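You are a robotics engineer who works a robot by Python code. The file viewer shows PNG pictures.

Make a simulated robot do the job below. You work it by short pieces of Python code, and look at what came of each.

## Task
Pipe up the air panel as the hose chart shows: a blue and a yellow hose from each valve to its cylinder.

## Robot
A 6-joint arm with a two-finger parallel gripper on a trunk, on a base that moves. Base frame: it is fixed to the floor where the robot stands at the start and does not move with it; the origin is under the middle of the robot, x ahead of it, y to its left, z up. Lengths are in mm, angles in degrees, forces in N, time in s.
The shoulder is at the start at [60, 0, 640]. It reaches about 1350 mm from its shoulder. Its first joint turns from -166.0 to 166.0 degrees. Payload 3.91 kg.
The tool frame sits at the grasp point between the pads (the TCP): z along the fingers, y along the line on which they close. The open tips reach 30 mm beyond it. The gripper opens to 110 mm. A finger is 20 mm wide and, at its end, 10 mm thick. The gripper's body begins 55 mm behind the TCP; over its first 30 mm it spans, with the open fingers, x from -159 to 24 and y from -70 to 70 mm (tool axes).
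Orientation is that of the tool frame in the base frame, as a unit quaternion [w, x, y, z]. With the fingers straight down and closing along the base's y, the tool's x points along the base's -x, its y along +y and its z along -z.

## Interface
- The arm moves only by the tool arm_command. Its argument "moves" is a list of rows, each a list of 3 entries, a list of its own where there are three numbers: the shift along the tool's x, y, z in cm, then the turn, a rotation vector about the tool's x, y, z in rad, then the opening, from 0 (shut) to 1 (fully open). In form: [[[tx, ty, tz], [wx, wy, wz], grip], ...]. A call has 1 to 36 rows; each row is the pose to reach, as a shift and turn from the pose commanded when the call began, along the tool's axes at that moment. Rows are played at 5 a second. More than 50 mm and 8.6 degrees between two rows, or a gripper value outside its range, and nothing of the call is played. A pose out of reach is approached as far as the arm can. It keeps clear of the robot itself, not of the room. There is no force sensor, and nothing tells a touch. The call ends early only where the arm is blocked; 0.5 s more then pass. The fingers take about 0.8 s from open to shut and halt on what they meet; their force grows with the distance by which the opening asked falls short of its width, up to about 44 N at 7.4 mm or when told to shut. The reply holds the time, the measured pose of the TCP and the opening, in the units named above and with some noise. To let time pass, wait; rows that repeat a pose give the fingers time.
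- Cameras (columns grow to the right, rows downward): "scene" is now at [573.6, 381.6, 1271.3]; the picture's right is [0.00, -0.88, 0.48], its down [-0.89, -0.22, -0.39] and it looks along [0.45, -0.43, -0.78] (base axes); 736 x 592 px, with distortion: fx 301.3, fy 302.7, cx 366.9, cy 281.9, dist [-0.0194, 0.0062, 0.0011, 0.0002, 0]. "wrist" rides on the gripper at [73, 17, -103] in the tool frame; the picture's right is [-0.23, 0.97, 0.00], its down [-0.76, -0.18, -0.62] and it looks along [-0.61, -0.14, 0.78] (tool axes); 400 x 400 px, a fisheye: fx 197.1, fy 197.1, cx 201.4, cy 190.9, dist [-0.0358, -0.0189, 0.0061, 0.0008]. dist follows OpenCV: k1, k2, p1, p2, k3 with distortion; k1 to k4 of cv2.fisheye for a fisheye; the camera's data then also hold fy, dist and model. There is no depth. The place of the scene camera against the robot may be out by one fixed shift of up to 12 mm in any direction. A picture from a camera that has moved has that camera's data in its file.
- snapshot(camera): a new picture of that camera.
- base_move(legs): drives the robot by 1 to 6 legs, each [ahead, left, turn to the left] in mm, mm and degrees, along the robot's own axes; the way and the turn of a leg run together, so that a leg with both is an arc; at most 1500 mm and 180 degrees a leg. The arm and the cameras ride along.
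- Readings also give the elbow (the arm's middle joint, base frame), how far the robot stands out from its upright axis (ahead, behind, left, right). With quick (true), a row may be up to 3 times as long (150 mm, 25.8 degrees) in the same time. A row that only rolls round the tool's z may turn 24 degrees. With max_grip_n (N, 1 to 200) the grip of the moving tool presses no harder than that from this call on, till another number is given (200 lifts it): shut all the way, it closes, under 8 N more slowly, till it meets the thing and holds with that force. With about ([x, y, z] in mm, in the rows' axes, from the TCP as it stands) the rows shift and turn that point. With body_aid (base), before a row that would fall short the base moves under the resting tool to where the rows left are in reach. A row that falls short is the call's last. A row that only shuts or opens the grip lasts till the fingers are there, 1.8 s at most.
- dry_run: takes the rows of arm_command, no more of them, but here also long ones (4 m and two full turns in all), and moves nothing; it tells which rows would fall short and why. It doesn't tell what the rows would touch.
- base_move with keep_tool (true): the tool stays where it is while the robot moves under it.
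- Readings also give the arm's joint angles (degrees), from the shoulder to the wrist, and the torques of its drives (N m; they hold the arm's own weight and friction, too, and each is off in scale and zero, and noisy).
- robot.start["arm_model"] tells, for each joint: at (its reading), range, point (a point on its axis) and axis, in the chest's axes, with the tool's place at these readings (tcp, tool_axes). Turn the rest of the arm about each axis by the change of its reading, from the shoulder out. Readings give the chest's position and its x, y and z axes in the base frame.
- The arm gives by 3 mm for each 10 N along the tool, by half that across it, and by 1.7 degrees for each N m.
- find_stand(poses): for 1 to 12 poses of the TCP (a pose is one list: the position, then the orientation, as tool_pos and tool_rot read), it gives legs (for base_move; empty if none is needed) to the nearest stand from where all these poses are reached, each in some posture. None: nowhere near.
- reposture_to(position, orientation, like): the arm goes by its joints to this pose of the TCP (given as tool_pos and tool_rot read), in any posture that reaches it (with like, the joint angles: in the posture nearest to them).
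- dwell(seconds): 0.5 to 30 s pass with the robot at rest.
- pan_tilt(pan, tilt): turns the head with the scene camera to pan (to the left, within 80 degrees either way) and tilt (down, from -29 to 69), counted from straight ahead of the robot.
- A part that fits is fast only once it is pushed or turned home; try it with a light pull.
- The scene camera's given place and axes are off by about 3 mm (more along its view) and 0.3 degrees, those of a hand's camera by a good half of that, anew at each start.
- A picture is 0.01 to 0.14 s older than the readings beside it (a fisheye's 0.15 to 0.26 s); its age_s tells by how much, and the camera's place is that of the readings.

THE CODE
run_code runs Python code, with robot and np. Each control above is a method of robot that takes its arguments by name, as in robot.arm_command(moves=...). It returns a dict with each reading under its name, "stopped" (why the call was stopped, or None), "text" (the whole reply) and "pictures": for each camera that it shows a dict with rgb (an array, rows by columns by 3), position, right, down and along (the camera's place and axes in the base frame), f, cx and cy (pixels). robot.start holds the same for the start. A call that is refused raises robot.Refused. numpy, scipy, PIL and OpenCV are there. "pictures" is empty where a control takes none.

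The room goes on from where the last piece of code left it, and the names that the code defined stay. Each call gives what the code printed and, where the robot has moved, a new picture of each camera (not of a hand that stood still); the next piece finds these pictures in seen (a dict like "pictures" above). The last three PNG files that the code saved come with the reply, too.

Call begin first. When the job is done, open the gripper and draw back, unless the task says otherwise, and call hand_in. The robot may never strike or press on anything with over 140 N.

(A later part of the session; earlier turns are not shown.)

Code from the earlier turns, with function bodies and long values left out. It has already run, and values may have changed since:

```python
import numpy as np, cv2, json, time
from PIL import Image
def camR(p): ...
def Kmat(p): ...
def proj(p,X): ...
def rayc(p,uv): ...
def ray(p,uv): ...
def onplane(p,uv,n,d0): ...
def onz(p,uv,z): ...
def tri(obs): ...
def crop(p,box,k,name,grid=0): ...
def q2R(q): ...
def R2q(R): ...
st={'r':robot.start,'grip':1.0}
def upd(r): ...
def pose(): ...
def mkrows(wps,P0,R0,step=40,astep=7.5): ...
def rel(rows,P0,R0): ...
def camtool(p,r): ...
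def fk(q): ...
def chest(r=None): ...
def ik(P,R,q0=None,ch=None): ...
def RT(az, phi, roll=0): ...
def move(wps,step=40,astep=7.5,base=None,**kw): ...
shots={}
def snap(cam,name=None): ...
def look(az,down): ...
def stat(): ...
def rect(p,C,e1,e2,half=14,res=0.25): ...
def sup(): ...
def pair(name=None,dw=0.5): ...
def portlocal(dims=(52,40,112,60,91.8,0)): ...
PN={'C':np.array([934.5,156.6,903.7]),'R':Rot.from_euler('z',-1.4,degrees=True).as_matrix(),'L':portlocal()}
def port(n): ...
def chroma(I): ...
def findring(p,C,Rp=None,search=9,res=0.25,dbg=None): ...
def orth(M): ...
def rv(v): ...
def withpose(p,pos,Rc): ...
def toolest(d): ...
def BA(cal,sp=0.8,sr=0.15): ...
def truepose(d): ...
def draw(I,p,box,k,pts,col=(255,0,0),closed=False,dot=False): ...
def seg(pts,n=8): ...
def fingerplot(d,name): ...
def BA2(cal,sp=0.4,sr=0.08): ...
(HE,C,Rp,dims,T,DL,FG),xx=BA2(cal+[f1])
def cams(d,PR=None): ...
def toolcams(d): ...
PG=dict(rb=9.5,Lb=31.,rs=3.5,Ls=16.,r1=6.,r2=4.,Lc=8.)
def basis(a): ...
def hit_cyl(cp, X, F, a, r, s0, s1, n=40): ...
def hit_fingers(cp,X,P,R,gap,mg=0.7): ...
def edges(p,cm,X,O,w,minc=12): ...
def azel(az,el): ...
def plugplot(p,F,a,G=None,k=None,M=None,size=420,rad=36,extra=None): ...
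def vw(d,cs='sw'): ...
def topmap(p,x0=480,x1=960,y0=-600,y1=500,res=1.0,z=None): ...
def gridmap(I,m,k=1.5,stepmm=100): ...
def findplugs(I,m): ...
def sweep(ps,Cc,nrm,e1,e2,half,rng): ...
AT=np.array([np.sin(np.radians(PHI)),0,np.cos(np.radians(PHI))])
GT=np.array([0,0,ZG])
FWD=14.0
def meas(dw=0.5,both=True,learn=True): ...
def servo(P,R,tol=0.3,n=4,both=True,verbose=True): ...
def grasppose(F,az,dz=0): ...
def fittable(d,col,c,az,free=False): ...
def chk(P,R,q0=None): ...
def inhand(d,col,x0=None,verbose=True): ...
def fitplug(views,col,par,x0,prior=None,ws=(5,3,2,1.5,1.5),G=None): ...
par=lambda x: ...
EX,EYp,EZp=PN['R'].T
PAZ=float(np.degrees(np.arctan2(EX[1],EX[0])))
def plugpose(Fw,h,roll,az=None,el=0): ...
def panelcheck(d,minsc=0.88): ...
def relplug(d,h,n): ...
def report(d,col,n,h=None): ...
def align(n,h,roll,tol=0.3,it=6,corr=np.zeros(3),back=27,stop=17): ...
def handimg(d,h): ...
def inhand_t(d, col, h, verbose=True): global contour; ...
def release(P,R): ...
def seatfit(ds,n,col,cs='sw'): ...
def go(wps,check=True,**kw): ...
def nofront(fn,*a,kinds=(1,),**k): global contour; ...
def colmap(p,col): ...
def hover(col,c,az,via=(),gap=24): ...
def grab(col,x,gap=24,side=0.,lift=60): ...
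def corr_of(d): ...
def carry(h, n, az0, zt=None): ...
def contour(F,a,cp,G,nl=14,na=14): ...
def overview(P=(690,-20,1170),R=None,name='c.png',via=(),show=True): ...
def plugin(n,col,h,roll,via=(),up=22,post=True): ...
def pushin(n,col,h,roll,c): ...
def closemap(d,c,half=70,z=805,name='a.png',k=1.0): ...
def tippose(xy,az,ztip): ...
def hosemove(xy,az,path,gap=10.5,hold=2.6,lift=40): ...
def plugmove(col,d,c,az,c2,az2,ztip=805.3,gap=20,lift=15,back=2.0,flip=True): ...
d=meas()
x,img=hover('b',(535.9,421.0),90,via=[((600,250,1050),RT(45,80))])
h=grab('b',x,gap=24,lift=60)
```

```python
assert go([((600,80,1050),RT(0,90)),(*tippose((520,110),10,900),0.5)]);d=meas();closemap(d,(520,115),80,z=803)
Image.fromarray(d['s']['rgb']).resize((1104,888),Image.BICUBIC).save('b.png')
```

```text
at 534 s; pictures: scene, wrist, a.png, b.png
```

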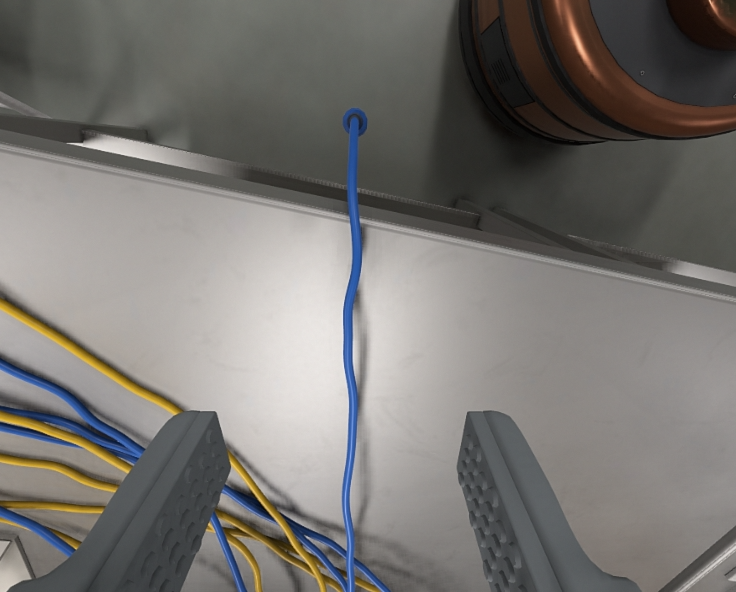

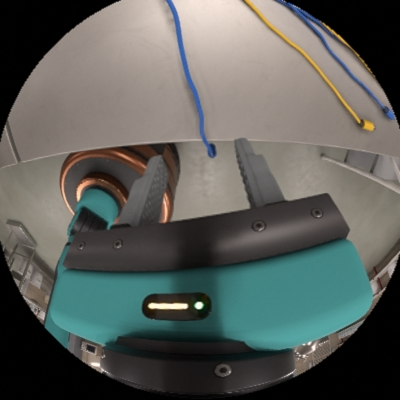

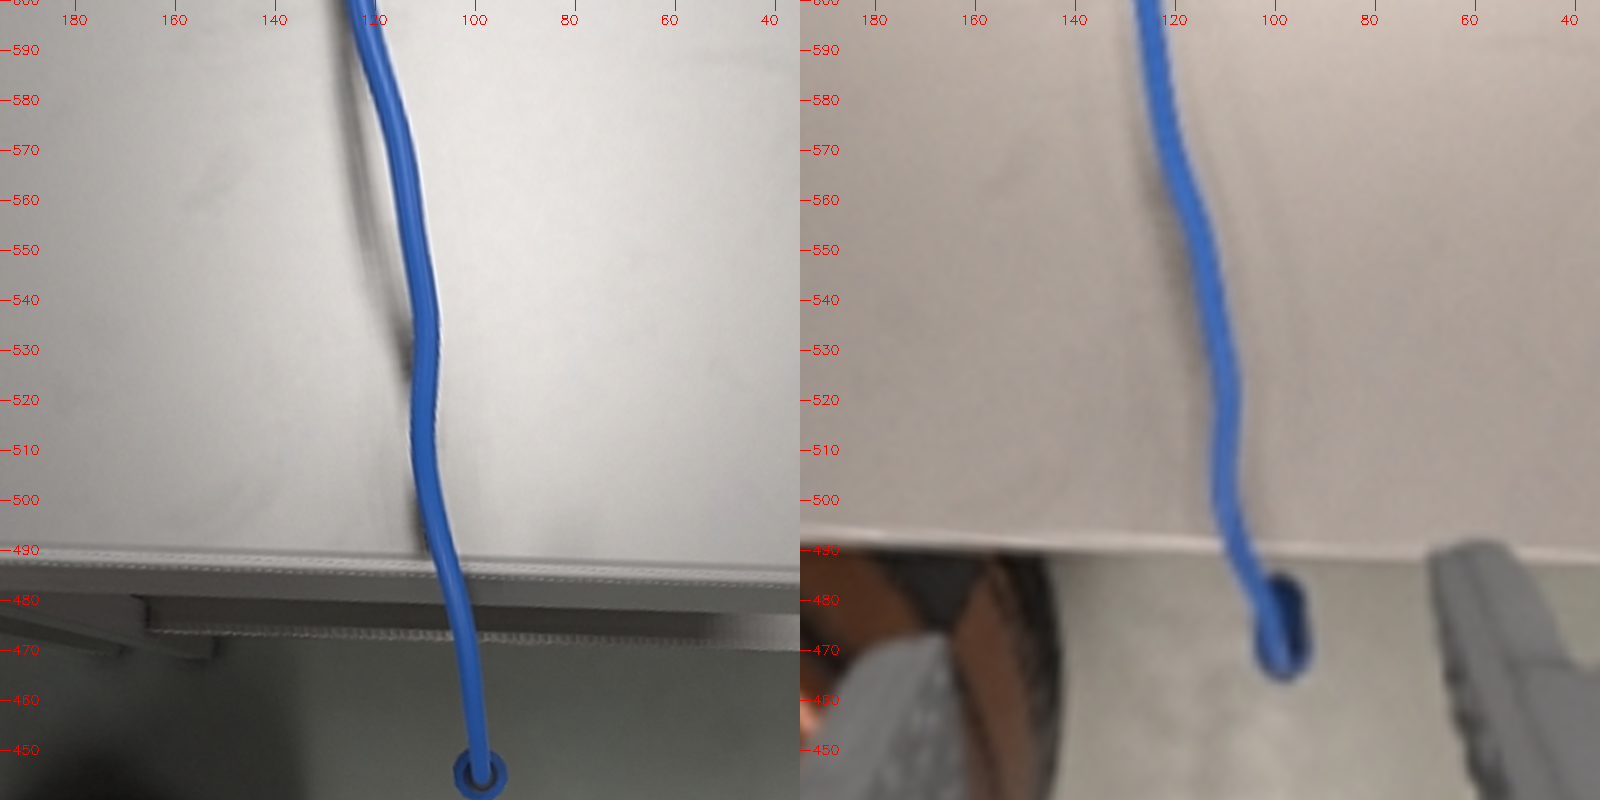

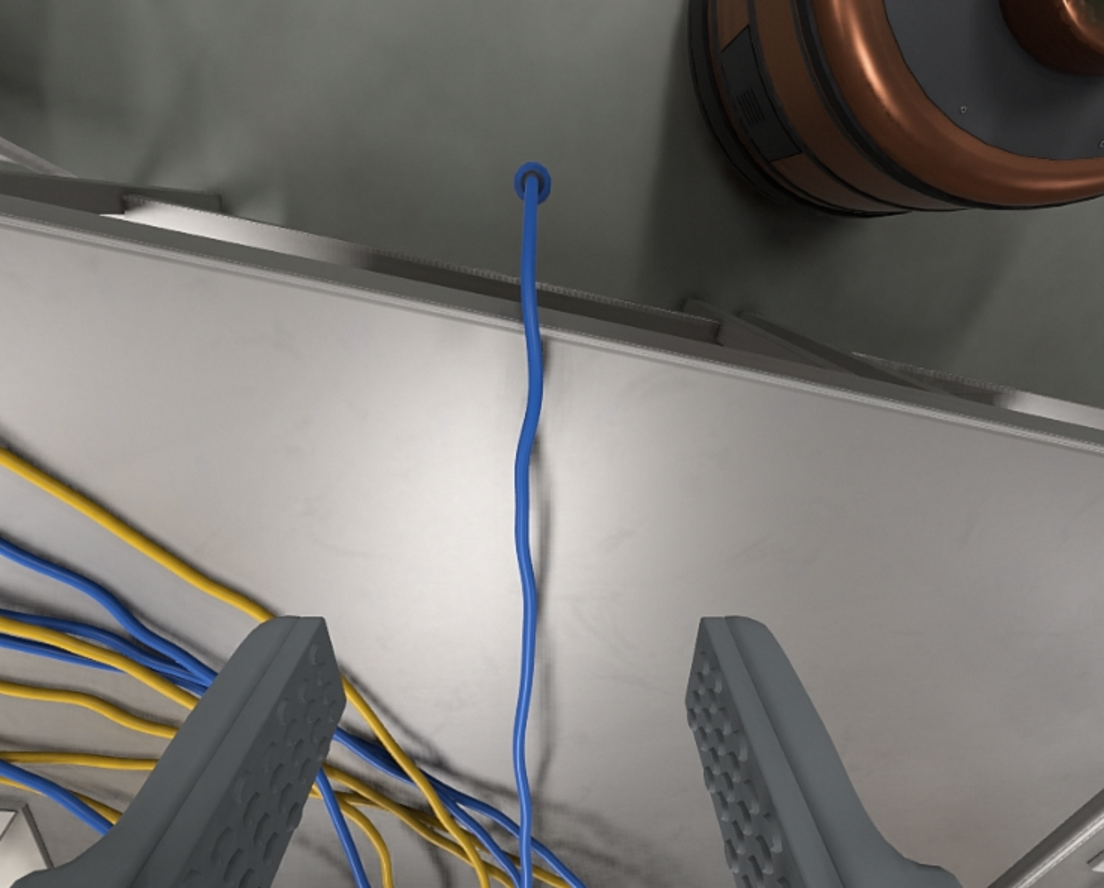

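```python
t0=shots['top0'];print('ladder foot',onz(t0,[(560,428),(735,463),(705,402)],0))
s0c=shots['s0']
print(tri([(t0,(560,428)),(s0c,(449,586))]))
for bx,by in [(20,-150),(20,-200),(50,-220),(50,-260)]:
    ch=(np.array([62+bx,by,639.]),np.eye(3));print('base',bx,by)
    for n_,roll in [('PU_O',0),('PU_I',0),('PU_I',-10),('PU_I',10),('CL_I',0),('LF_O',0),('LF_I',0),('1A',10)]:
        P,R=plugpose(port(n_)+6*EX,h,roll);print('  ',n_,roll,*[np.round(v,0) for v in ik(P,R,[-20,20,0,70,-10,70,-160],ch)])
assert go([((560,60,1050),RT(40,90)),((450,-100,1150),RT(90,90),1.0)]);d=meas(learn=False)
```

```text
ladder foot [[   11.97  -690.27     0.  ]
 [ -132.78 -1412.45     0.  ]
 [  116.28 -1291.38     0.  ]]
(array([  32.92, -663.55,   41.51]), [0.2, 0.3])
base 20 -150
   PU_O 0 [  -7.   16.    0.   78.   -4.   63. -170.] 0.0
   PU_I 0 [  -7.   16.    0.   71.   -4.   70. -171.] 0.0
   PU_I -10 [ -10.   17.    0.   71.  -14.   72. -169.] 0.0
   PU_I 10 [  -4.   16.    0.   72.    7.   68. -174.] 0.0
   CL_I 0 [ -15.   19.    0.   68.   -7.   72. -162.] 0.0
   LF_O 0 [ -35.   38.    0.   44.  -14.   80. -143.] 0.0
   LF_I 0 [ -35.   42.    0.   31.  -13.   89. -145.] 0.0
   1A 10 [ -27.   26.    0.   73.   -3.   56. -149.] 0.0
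base 20 -200
   PU_O 0 [ -11.   17.    0.   77.   -5.   64. -166.] 0.0
   PU_I 0 [ -11.   17.    0.   70.   -5.   70. -167.] 0.0
   PU_I -10 [ -13.   18.    0.   69.  -16.   73. -165.] 0.0
   PU_I 10 [  -8.   16.    0.   72.    6.   68. -170.] 0.0
   CL_I 0 [ -18.   21.    0.   65.   -8.   73. -159.] 0.0
   LF_O 0 [ -37.   43.    0.   34.  -14.   85. -142.] 0.0
   LF_I 0 [ -37.   53.    0.    9.  -14.   99. -146.] 4.0
   1A 10 [ -29.   29.    0.   69.   -4.   58. -145.] 0.0
base 50 -220
   PU_O 0 [ -12.   14.    0.   81.   -6.   63. -164.] 0.0
   PU_I 0 [ -12.   15.    0.   74.   -6.   69. -165.] 0.0
   PU_I -10 [ -15.   16.    0.   73.  -16.   73. -163.] 0.0
   PU_I 10 [ -10.   14.    0.   76.    5.   67. -168.] 0.0
   CL_I 0 [ -21.   18.    0.   69.   -9.   72. -157.] 0.0
   LF_O 0 [ -40.   41.    0.   38.  -15.   83. -139.] 0.0
   LF_I 0 [ -40.   47.    0.   20.  -15.   95. -142.] 0.0
   1A 10 [ -32.   27.    0.   72.   -6.   57. -143.] 0.0
base 50 -260
   PU_O 0 [ -15.   15.    0.   79.   -7.   64. -161.] 0.0
   PU_I 0 [ -15.   16.    0.   73.   -7.   70. -162.] 0.0
   PU_I -10 [ -18.   17.    0.   71.  -17.   74. -160.] 0.0
   PU_I 10 [ -13.   14.    0.   74.    4.   67. -164.] 0.0
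   CL_I 0 [ -23.   20.    0.   66.  -10.   73. -154.] 0.0
   LF_O 0 [ -41.   47.    0.   27.  -15.   89. -139.] 0.0
   LF_I 0 [ -41.   53.    0.    9.  -16.   99. -142.] 14.0
   1A 10 [ -34.   29.    0.   68.   -7.   58. -140.] 0.0
at 537 s; pictures: scene, wrist
```

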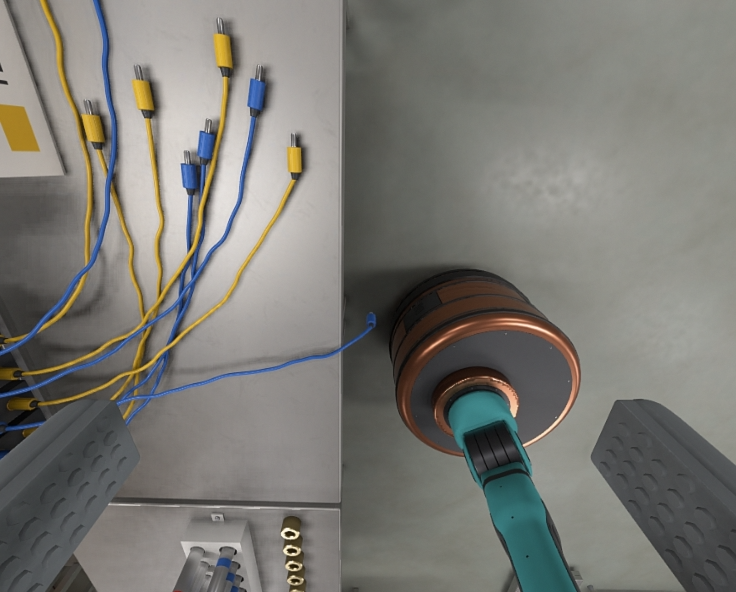

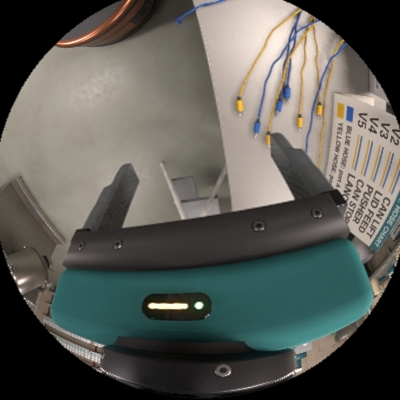

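```python
assert go([((540,250,1200),RT(135,90)),((530,560,1200),RT(180,90))])
r=upd(robot.base_move(legs=[[30,-600,0]]));st['cmd']=None;print(r['robot x, y, heading'],r['stopped'],r['tool_pos'])
```

```text
[85.1, -39.7, 0.3] None [561.2, -35.7, 1200.2]
at 545 s; pictures: scene, wrist
```

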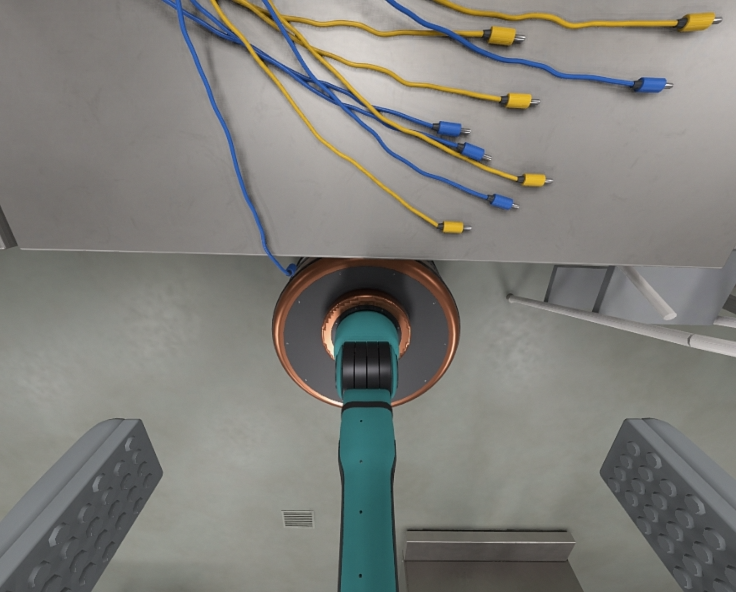

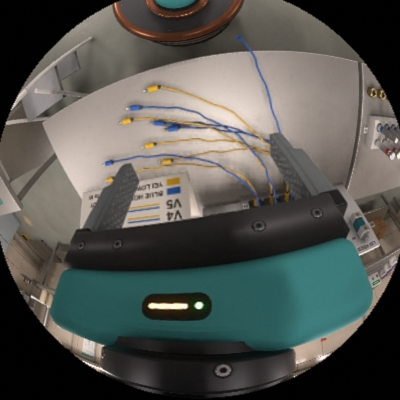

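```python
r=upd(robot.base_move(legs=[[0,-155,0]]));st['cmd']=None;print(r['robot x, y, heading'],r['stopped'],r['tool_pos'])
d=meas(learn=False);st['cmd']=(d['TP'],d['TR']);st['off']=np.zeros(3);st['offR']=np.eye(3)
assert go([((640,-50,1180),RT(270,85)),((720,130,1150),RT(0,68))]);c1=meas();stat()
assert go([((800,260,1130),RT(0,60))]);c2=meas()
assert go([((800,20,1130),RT(0,60))]);c3=meas()
for d in (c1,c2,c3): print([(n_,a,b) for k,n_,a,b in map(lambda v:(v[0],v[1],float(v[2]),float(v[3])),panelcheck(d)) if k=='s'],st['off'])
```

```text
[85.1, -189.5, 0.3] None [562.9, -189.1, 1199.2]
t 554.4 P [720.1, 130.3, 1149.5] gap 110.0 q [-32.3, 0.6, 0.0, 82.7, -11.8, 78.0, -146.8] err [ 0.1  0.3 -0.5] [ 0.16  0.21 -0.2 ]
[('LF_O', 0.01, -0.14), ('CS_O', -0.08, -0.1), ('CS_I', -0.06, -0.12), ('LA_O', -0.15, -0.21), ('LA_I', -0.12, -0.17), ('CL_O', -0.23, -0.27), ('CL_I', -0.14, -0.07), ('PU_O', -0.29, -0.33), ('PU_I', -0.21, -0.2)] [ 1.65  0.62 -0.22]
[('LF_O', 0.02, 0.02), ('LF_I', 0.06, 0.09), ('CS_O', -0.04, -0.06), ('CS_I', -0.0, -0.02), ('LA_O', -0.12, -0.03), ('LA_I', -0.05, 0.09), ('CL_O', -0.12, -0.07), ('CL_I', -0.08, -0.03)] [ 1.65  0.62 -0.22]
[('CS_O', 0.0, -0.06), ('CS_I', 0.02, 0.05), ('LA_O', -0.06, -0.07), ('LA_I', -0.03, 0.02), ('CL_O', -0.1, -0.11), ('CL_I', -0.08, -0.04), ('PU_O', -0.14, -0.13), ('PU_I', -0.12, -0.06)] [ 1.65  0.62 -0.22]
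at 558 s; pictures: scene, wrist
```

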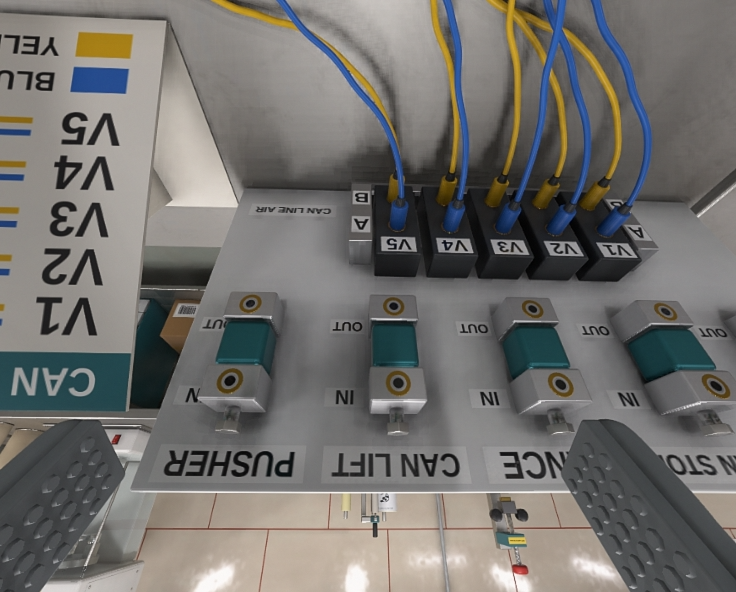

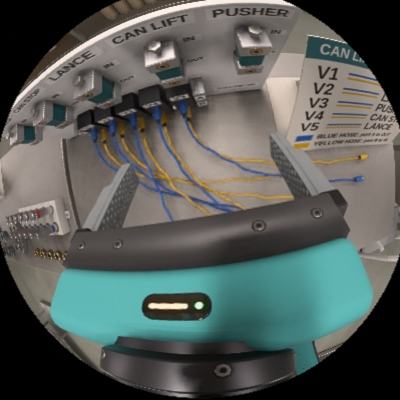

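```python
s4=shots['s4'];s4c=withpose(s4,s4['position']+DL,camR(s4))
X,e=tri([(cams(c3)['s'],(127,411)),(s4c,(691,45))]);print('chart top',X,PN['R'].T@(X-PN['C']),e)
def pathq(wps,q0,ch=None,P0R0=None,verbose=True):
    P0,R0=P0R0 or pose();q=np.array(q0,float);out=[]
    for w in wps:
        for P,R,_ in mkrows([(w[0],w[1],0)],P0,R0,50,10):
            q,e=ik(P,R,q,ch);out.append(np.r_[q,e])
        P0,R0=w[0],w[1]
        if verbose: print(np.round(out[-1]))
    out=np.array(out);print('min',out.min(0).round(),'max',out.max(0).round(),'step',np.abs(np.diff(out,axis=0)).max(0).round())
for bx in (-45,-120):
    ch=(np.array([62+bx,-189,639.]),np.eye(3))
    P0=(np.array([520,100,1000.]),RT(180,90));q0,_=ik(*P0,[-35,0,0,100,0,80,35],ch);print(q0)
    pathq([((430,100,950),look(0,70)),((390,97,800),look(0,35)),((380,97,760),look(0,23)),((441,97,735),look(0,23)),((430,97,850),look(0,60)),((500,97,930),RT(180,67))],q0,ch,P0)
```

```text
chart top [ 944.45 -134.91 1065.93] [  16.35 -293.84  168.2 ] [0.3, 0.5]
[-29.9   -1.1    0.    99.03  -0.01  82.22  29.9 ]
[-40. -13.   0. 117. -14.  62.  45.   0.]
[-54. -14.   0. 143. -78.  43. 112.   0.]
[-58.  -9.   0. 149. -99.  53. 137.   0.]
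[ -50.   -3.    0.  147. -109.   49.  144.    0.]
[-43. -13.   0. 129. -29.  45.  60.   0.]
[-27.   5.   0. 101.  10.  94.  26.   0.]
min [ -58.  -16.    0.  101. -109.   36.   26.    0.] max [-27.   5.   0. 149.  10.  94. 144.   0.] step [ 4.  5.  0.  7. 23.  9. 24.  0.]
[-26.6    5.28   0.    91.87  -0.02  82.99  26.6 ]
[-35.  -7.   0. 112. -13.  60.  40.   0.]
[-46.  -9.   0. 139. -83.  36. 111.   0.]
[ -49.   -4.    0.  145. -108.   47.  139.    0.]
[ -43.    2.    0.  142. -117.   44.  145.    0.]
[-37.  -7.   0. 124. -27.  41.  53.   0.]
[-24.  11.   0.  94.   9.  96.  24.   0.]
min [ -49.  -11.    0.   94. -117.   30.   24.    0.] max [-24.  11.   0. 145.   9.  96. 145.   0.] step [ 3.  4.  0.  7. 27. 11. 27.  0.]
at 558 s; pictures: none, as the robot has not moved
```

```python
assert go([((740,60,1130),RT(-60,80)),((720,100,1120),RT(-180,90),0.4)])
def basemove(legs,**kw):
    r=upd(robot.base_move(legs=legs,**kw));st['cmd']=None;print('base',r['robot x, y, heading'],r['stopped'])
    d=meas(learn=False,both=False);st['cmd']=(d['TP'],d['TR']);st['off']=np.zeros(3);st['offR']=np.eye(3)
basemove([[-250,0,0]])
assert go([((400,100,950),look(0,70)),((365,97,820),look(0,40)),((375,97,765),look(0,23))],step=25,astep=4);d=meas();stat()
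```

```text
base [-173.3, -187.1, 0.3] None
t 571.9 P [374.2, 96.8, 765.7] gap 43.8 q [-44.0, -2.3, 0.0, 142.0, -111.6, 43.8, 139.2] err [-0.7  0.1  0.6] [-0.19 -0.25 -0.13]
at 572 s; pictures: scene, wrist
```

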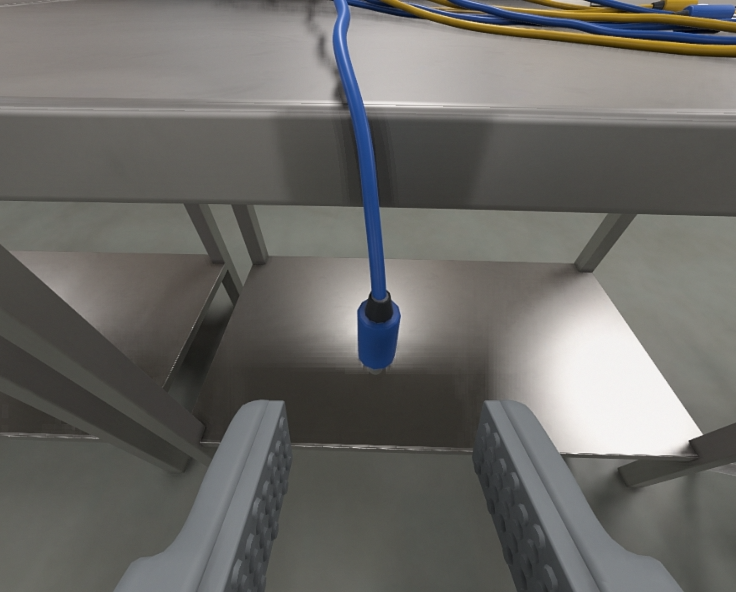

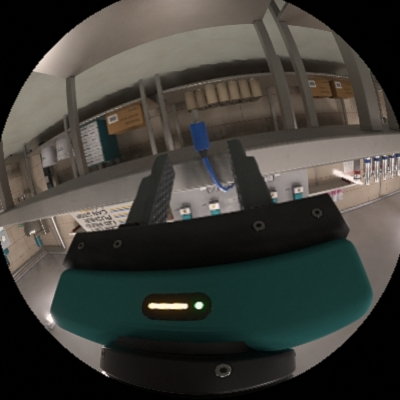

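```python
def fitfree(d,col,F0,a0):
    a0=np.array(a0,float);a0/=np.linalg.norm(a0);u,v=basis(a0)
    def par(x):
        a=a0+u*x[3]/57.3+v*x[4]/57.3;return x[:3],a/np.linalg.norm(a),PG
    V=vw(d);x,rs,sd,M=fitplug(V,col,par,[*F0,0,0],ws=(6,5,3,2,1.5,1.5));F,a,_=par(x)
    print('free fit',F,a,rs,sd);return F,a,np.hstack([plugplot(V[i][0],F,a,M=M[i],rad=40) for i in (0,1)])
c=cams(d);Xc,e=tri([(c['s'],(379,333)),(c['w'],(200,136))]);Xb,e2=tri([(c['s'],(379.5,297)),(c['w'],(204,156))]);print(Xc,e,Xb,e2)
a0=(Xc-Xb)/np.linalg.norm(Xc-Xb);F,a,img=fitfree(d,'b',Xc+13*a0,a0)
d2=meas(dw=0.8);F2,a2,img2=fitfree(d2,'b',F,a);Image.fromarray(np.vstack([img,img2])).save('a.png')
```

```text
[441.6   96.59 737.4 ] [1.8, 0.7] [441.88  96.75 757.29] [0.8, 0.3]
free fit [441.16  96.64 724.51] [-0.01  0.   -1.  ] [(84, 0.22), (84, 0.21)] [0.05 0.03 0.07 0.11 0.12]
free fit [441.08  96.57 724.59] [-0.01  0.   -1.  ] [(84, 0.21), (84, 0.21)] [0.05 0.03 0.07 0.1  0.12]
at 573 s; pictures: scene, wrist, a.png
```

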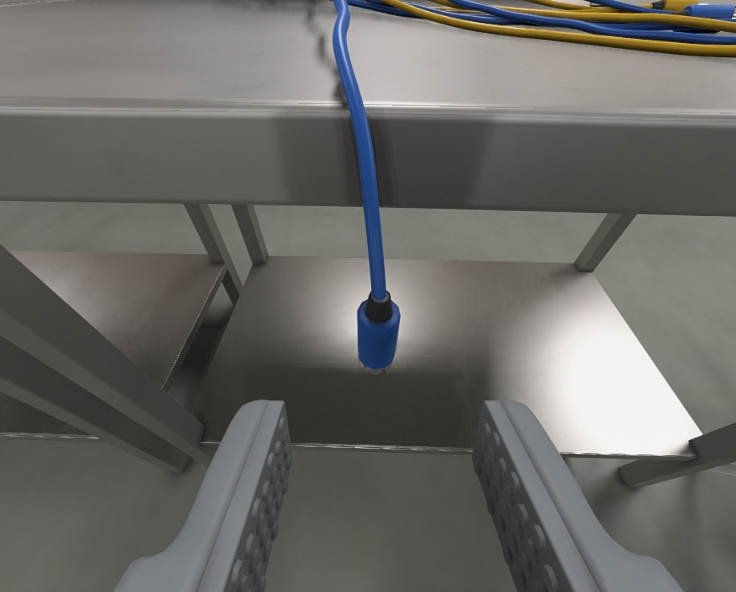

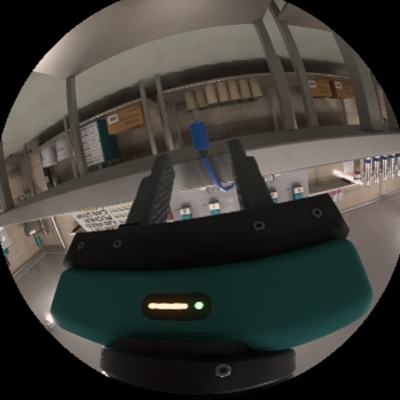

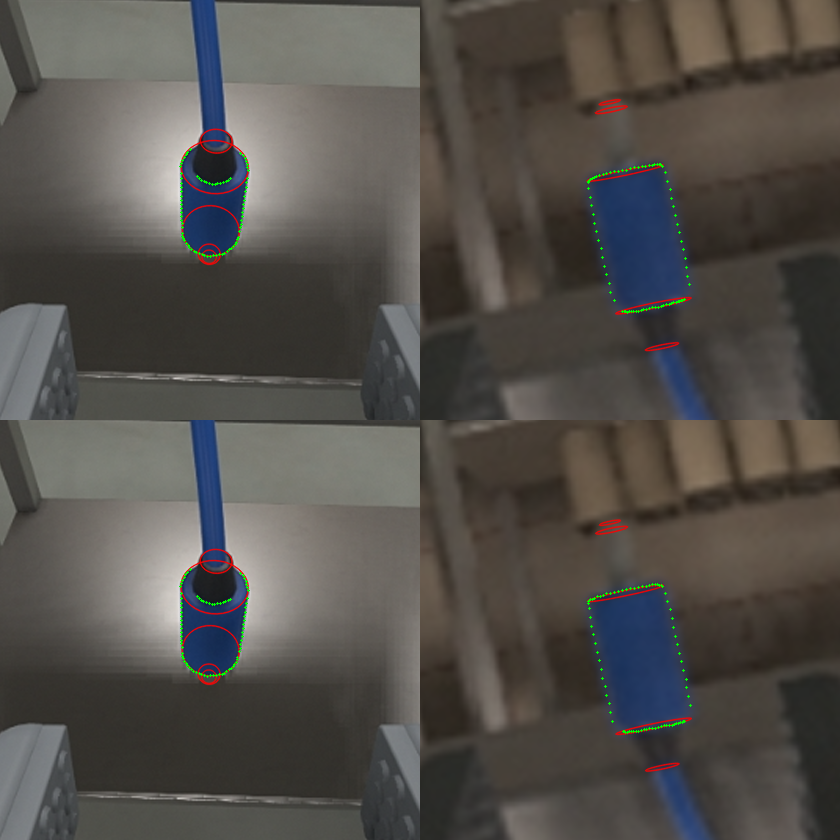

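```python
R=look(0,23);a_=R@AT;ax=np.cross(a_,a2);R=rv(ax)@R;P=F2-R@(GT+FWD*AT)+[1.8,0,0]
assert go([(P-[25,0,0],R,26/110)],step=12);meas(both=False)
assert go([(P,R)],step=5);d=meas(learn=False);print(d['TP']-P);inhand(d,'b',[0,0,1.8,0,0])
assert go([(P,R,0)],max_grip_n=200);d=meas(learn=False);h=inhand(d,'b',[0,0,1.8,0,0]);Image.fromarray(h['img']).save('a.png')
assert 12<d['gap']<14.5
def atF(F,R,h): return np.array(F,float)-R@h['F'],R
assert go([atF((436,97,800),look(0,45),h),atF((450,97,870),look(0,78),h),atF((490,97,950),RT(180,67),h)],step=15,astep=4);d=meas();h=inhand(d,'b',h['x'])
basemove([[258,0,0]],keep_tool=True);stat()
```

```text
[ 0.38 -0.14 -0.12]
in hand fwd,left,up,yaw,pitch [-0.06 -0.19  2.09  0.02  0.12] [(93, 0.6), (74, 0.39)] gap 25.9
in hand fwd,left,up,yaw,pitch [ 0.02  0.08  1.98 -0.03  0.05] [(64, 0.75), (21, 0.22)] gap 13.5
in hand fwd,left,up,yaw,pitch [ 0.13  0.1   1.72  0.02 -0.43] [(75, 0.61), (47, 0.29)] gap 13.5
base [81.4, -186.5, 0.1] None
t 589.5 P [511.4, 97.0, 971.9] gap 13.5 q [-32.5, -6.0, 0.0, 108.3, 12.3, 97.1, 32.1] err [-0.6   1.06  0.04] [-0.06  0.04 -0.01]
at 590 s; pictures: scene, wrist, a.png
```

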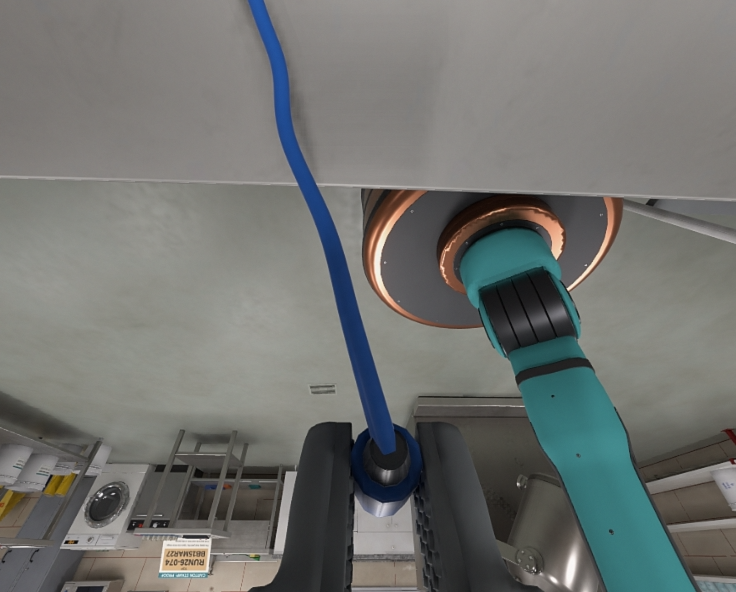

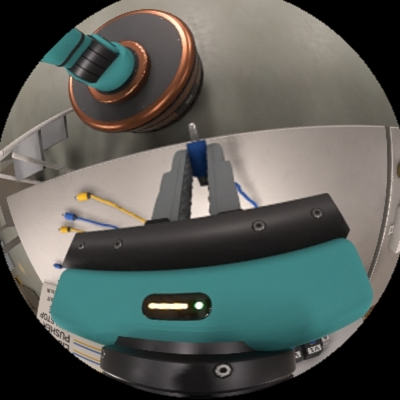

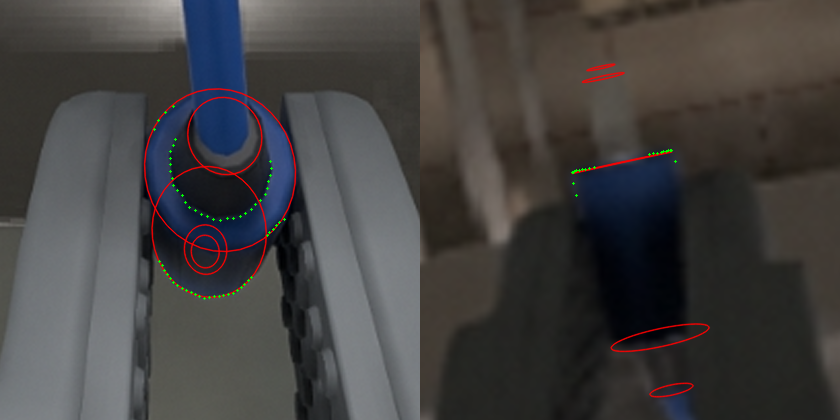

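```python
def wp(F,az,h,roll=0): return plugpose(np.array(F,float),h,roll,az)
assert go([wp((560,-40,1040),225,h),wp((690,-150,1060),280,h),wp((800,-125,1050),330,h,-4),wp(port('PU_O')-75*EX+[0,0,25],PAZ,h,-10)],step=22,astep=6)
d=meas();stat()
dv=plugin('PU_O','b',h,-10,up=0)
```

```text
t 596.9 P [829.3, -59.4, 1037.7] gap 13.5 q [-15.2, 2.6, 0.0, 92.7, -17.3, 65.1, -160.1] err [-1.47 -1.63  0.75] [ 0.28 -0.25  0.06]
in hand fwd,left,up,yaw,pitch [-0.08 -0.21  1.71 -0.77 -0.27] [(74, 0.49), (39, 0.24)] gap 13.5
   tip err [-0.1  -0.92 -0.63] ang [-0.41 -0.26]
   tip err [-0.13  0.07  0.08] ang [-0.41 -0.26]
   tip in [ 4.73 -0.21  0.29] -0.94
   push: lag 5.41 F [ 0.09 -0.04  0.5 ] [-0.69 -1.19] -3.75
   seat [-0.03 -0.26  0.09 -0.32 -0.75] [(74, 0.21), (47, 0.2)]
at 611 s; pictures: scene, wrist, b.png
```

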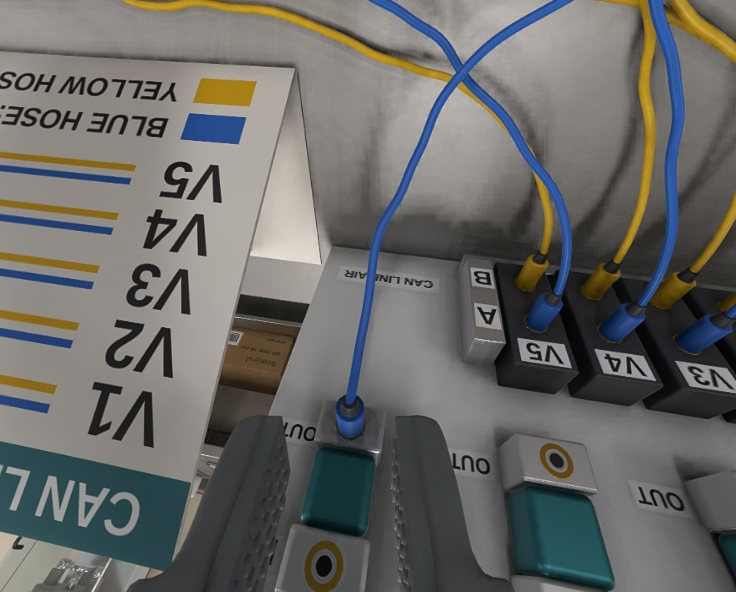

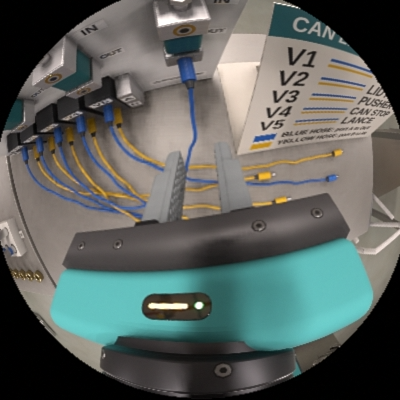

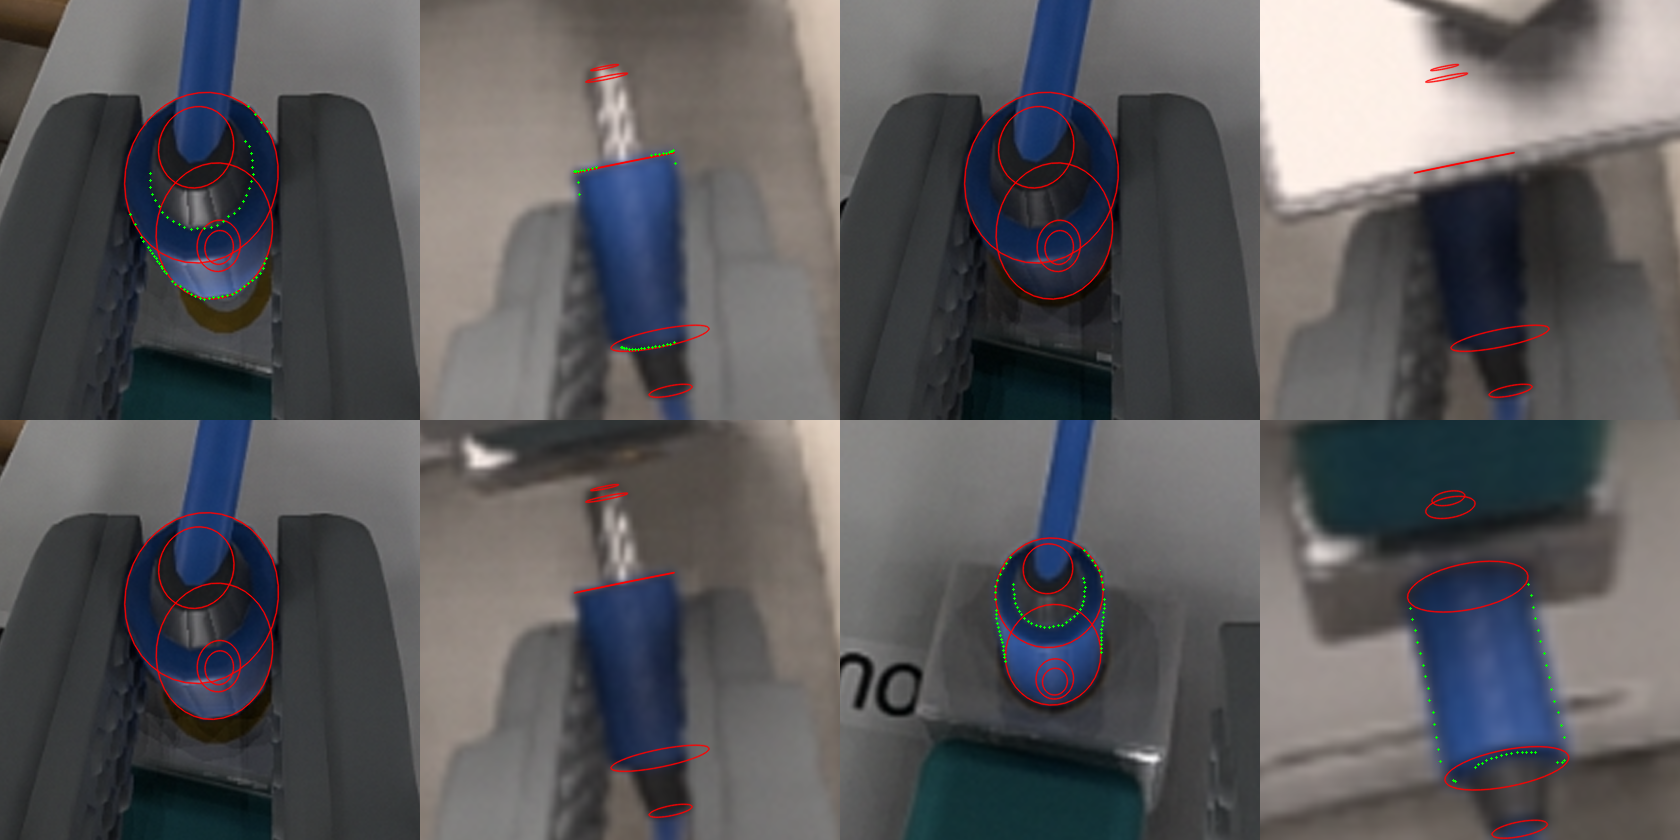

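```python
o,L=overview(P=(700,0,1170),via=[((770,-40,1110),RT(0,75))])
assert go([((620,150,1120),RT(-60,70))]);d=meas(learn=False)
```

```text
y 761,-404 az-84; y 747,-186 az-94; y 684,-217 az-91; y 593,-256 az-94; y 531,-155 az-93; b 701,-375 az-92; b 653,-137 az-97; b 627,-170 az-108; b 565,-218 az-105
at 617 s; pictures: scene, wrist, c.png
```

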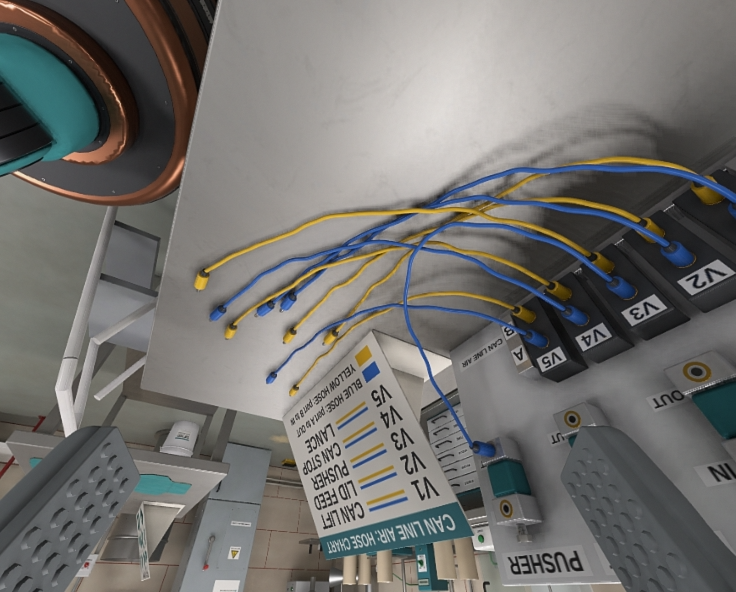

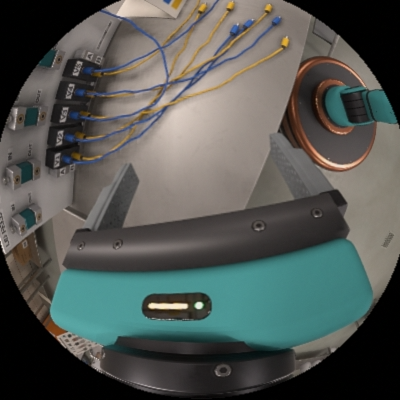

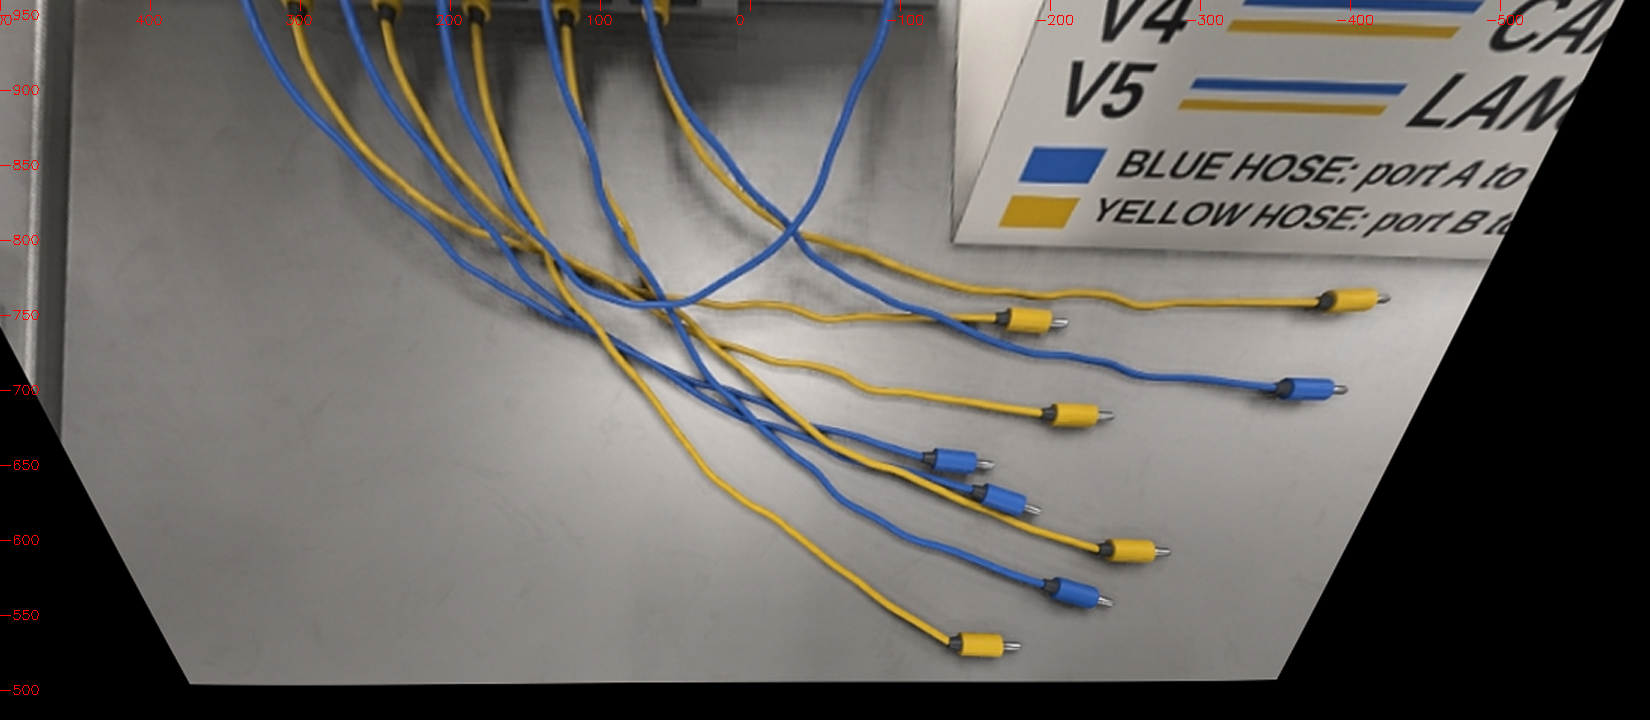

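```python
x,img=hover('y',(531,-155),-93,via=[((560,-100,1050),RT(-90,75))])
h=grab('y',x,gap=24,lift=50)
assert go([wp((590,-165,980),270,h),wp((690,-170,1070),290,h),wp((800,-125,1100),330,h,-4),wp(port('PU_I')-75*EX+[0,0,35],PAZ,h,-8)],step=22,astep=6)
st['corr']=-0.12*EYp-0.06*EZp
dv=plugin('PU_I','y',h,-8,up=24)
o,L=overview(P=(700,0,1180),via=[((770,-40,1160),RT(0,75))])
```

```text
plug [ 530.69 -164.8   807.53  -92.8    -0.1 ] [(84, 0.22), (74, 0.17)] [0.03 0.07 0.05 0.1  0.11]
  grasp err [-0.16  0.03  0.54]
in hand fwd,left,up,yaw,pitch [-0.27 -0.08  0.08  0.18  0.55] [(60, 0.48), (32, 0.29)] gap 13.2
in hand fwd,left,up,yaw,pitch [-0.15  0.04 -0.02 -0.14  0.63] [(76, 0.5), (37, 0.25)] gap 13.2
   rings 2 [-0.1   0.02]
   tip err [-0.3   0.96 -0.21] ang [0.09 0.15]
   tip err [-0.57 -0.06  0.29] ang [0.09 0.16]
   tip in [4.85 0.04 0.13] -0.91
   push: lag 5.34 F [0.16 0.05 0.19] [-0.07 -0.91] -3.63
   seat [ 0.03 -0.17  0.18 -0.06  0.39] [(72, 0.3), (47, 0.31)]
y 761,-404 az-84; y 747,-186 az-94; y 684,-217 az-91; y 593,-255 az-94; b 702,-374 az-89; b 653,-137 az-97; b 627,-170 az-106; b 553,-214 az-110
at 650 s; pictures: scene, wrist, b.png, c.png
```

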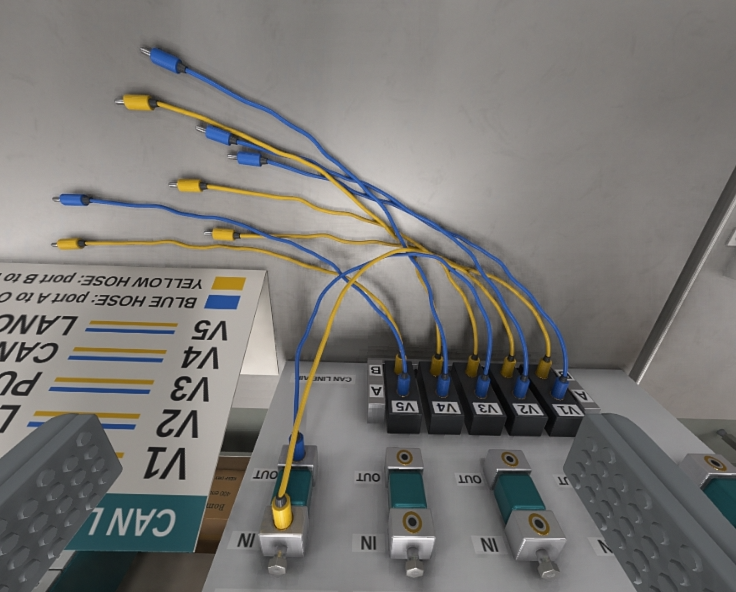

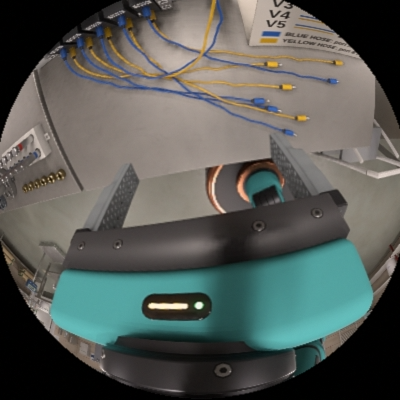

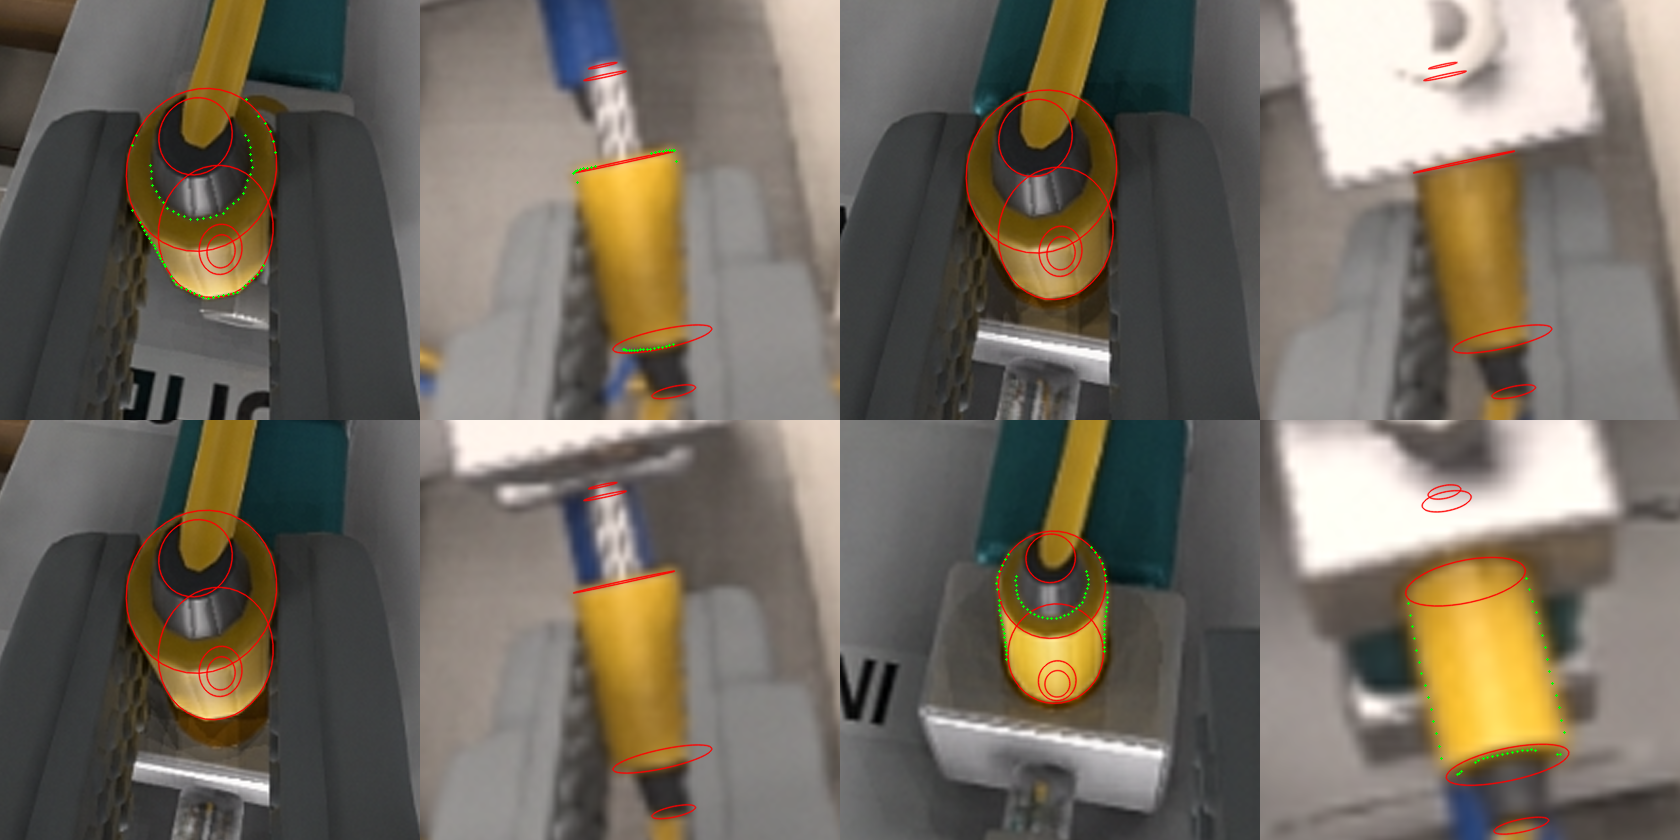

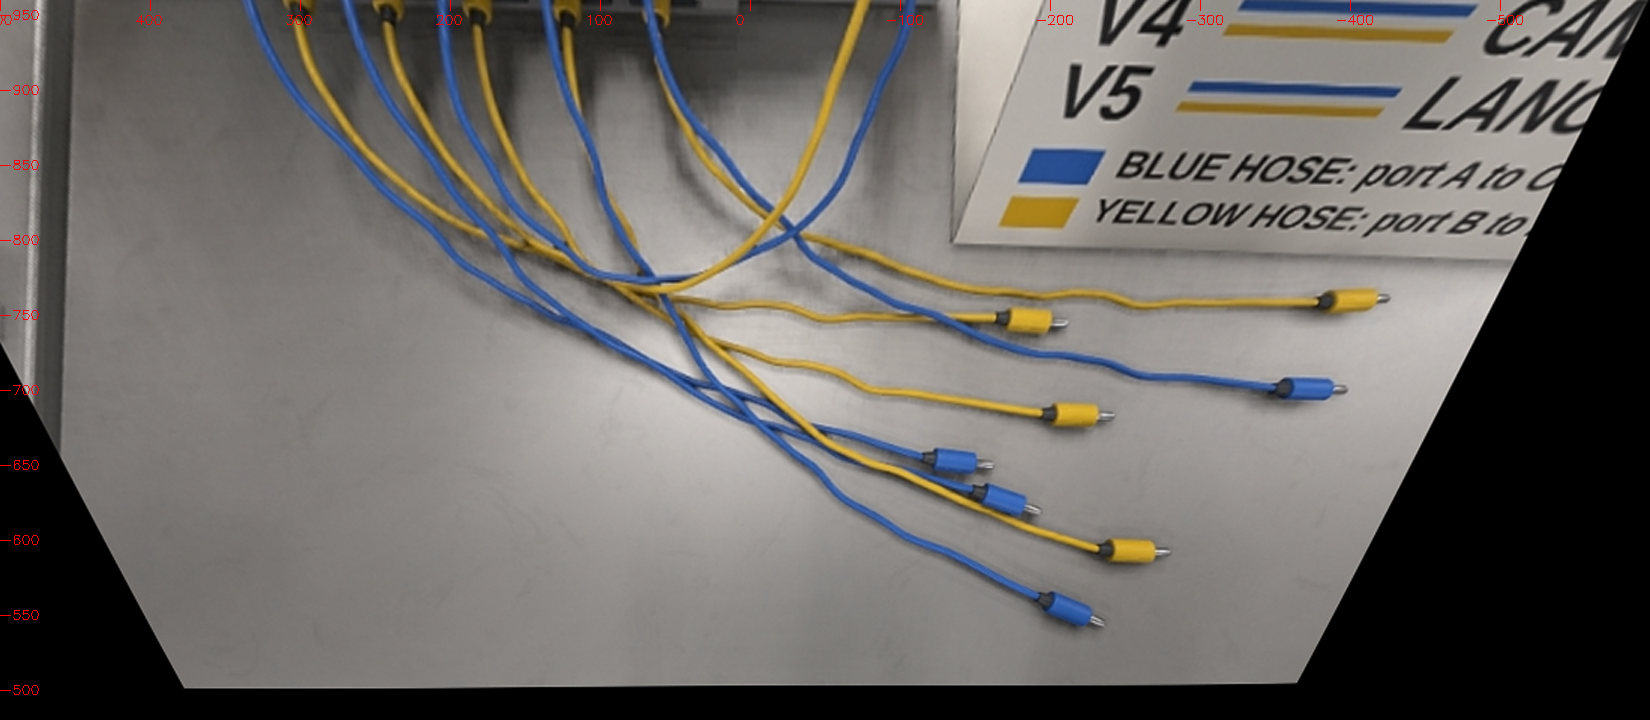

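```python
assert go([((620,-100,1200),RT(270,90)),((560,-187,1200),RT(180,90))])
basemove([[0,785,0]])
assert go([((620,300,1180),RT(200,90),0.33),((590,-50,1100),RT(235,80))]);d=meas();stat()
x,img=hover('b',(553,-214),-110);Image.fromarray(img).save('a.png');stat()
```

```text
base [86.7, 591.7, 0.1] None
t 665.6 P [589.4, -49.4, 1099.1] gap 36.0 q [52.8, 18.0, 0.0, 64.6, -9.4, 94.1, -108.6] err [-0.7  0.7 -0.8] [ 0.03 -0.04 -0.27]
plug [ 550.44 -221.84  807.66 -112.59   -0.13] [(84, 0.23), (74, 0.2)] [0.03 0.06 0.05 0.1  0.11]
t 668.6 P [556.9, -203.5, 876.8] gap 36.0 q [58.6, 25.4, 0.0, 78.4, -20.2, 62.6, -121.4] err [-0.72  1.   -0.49] [ 0.   -0.06  0.01]
at 669 s; pictures: scene, wrist, a.png
```

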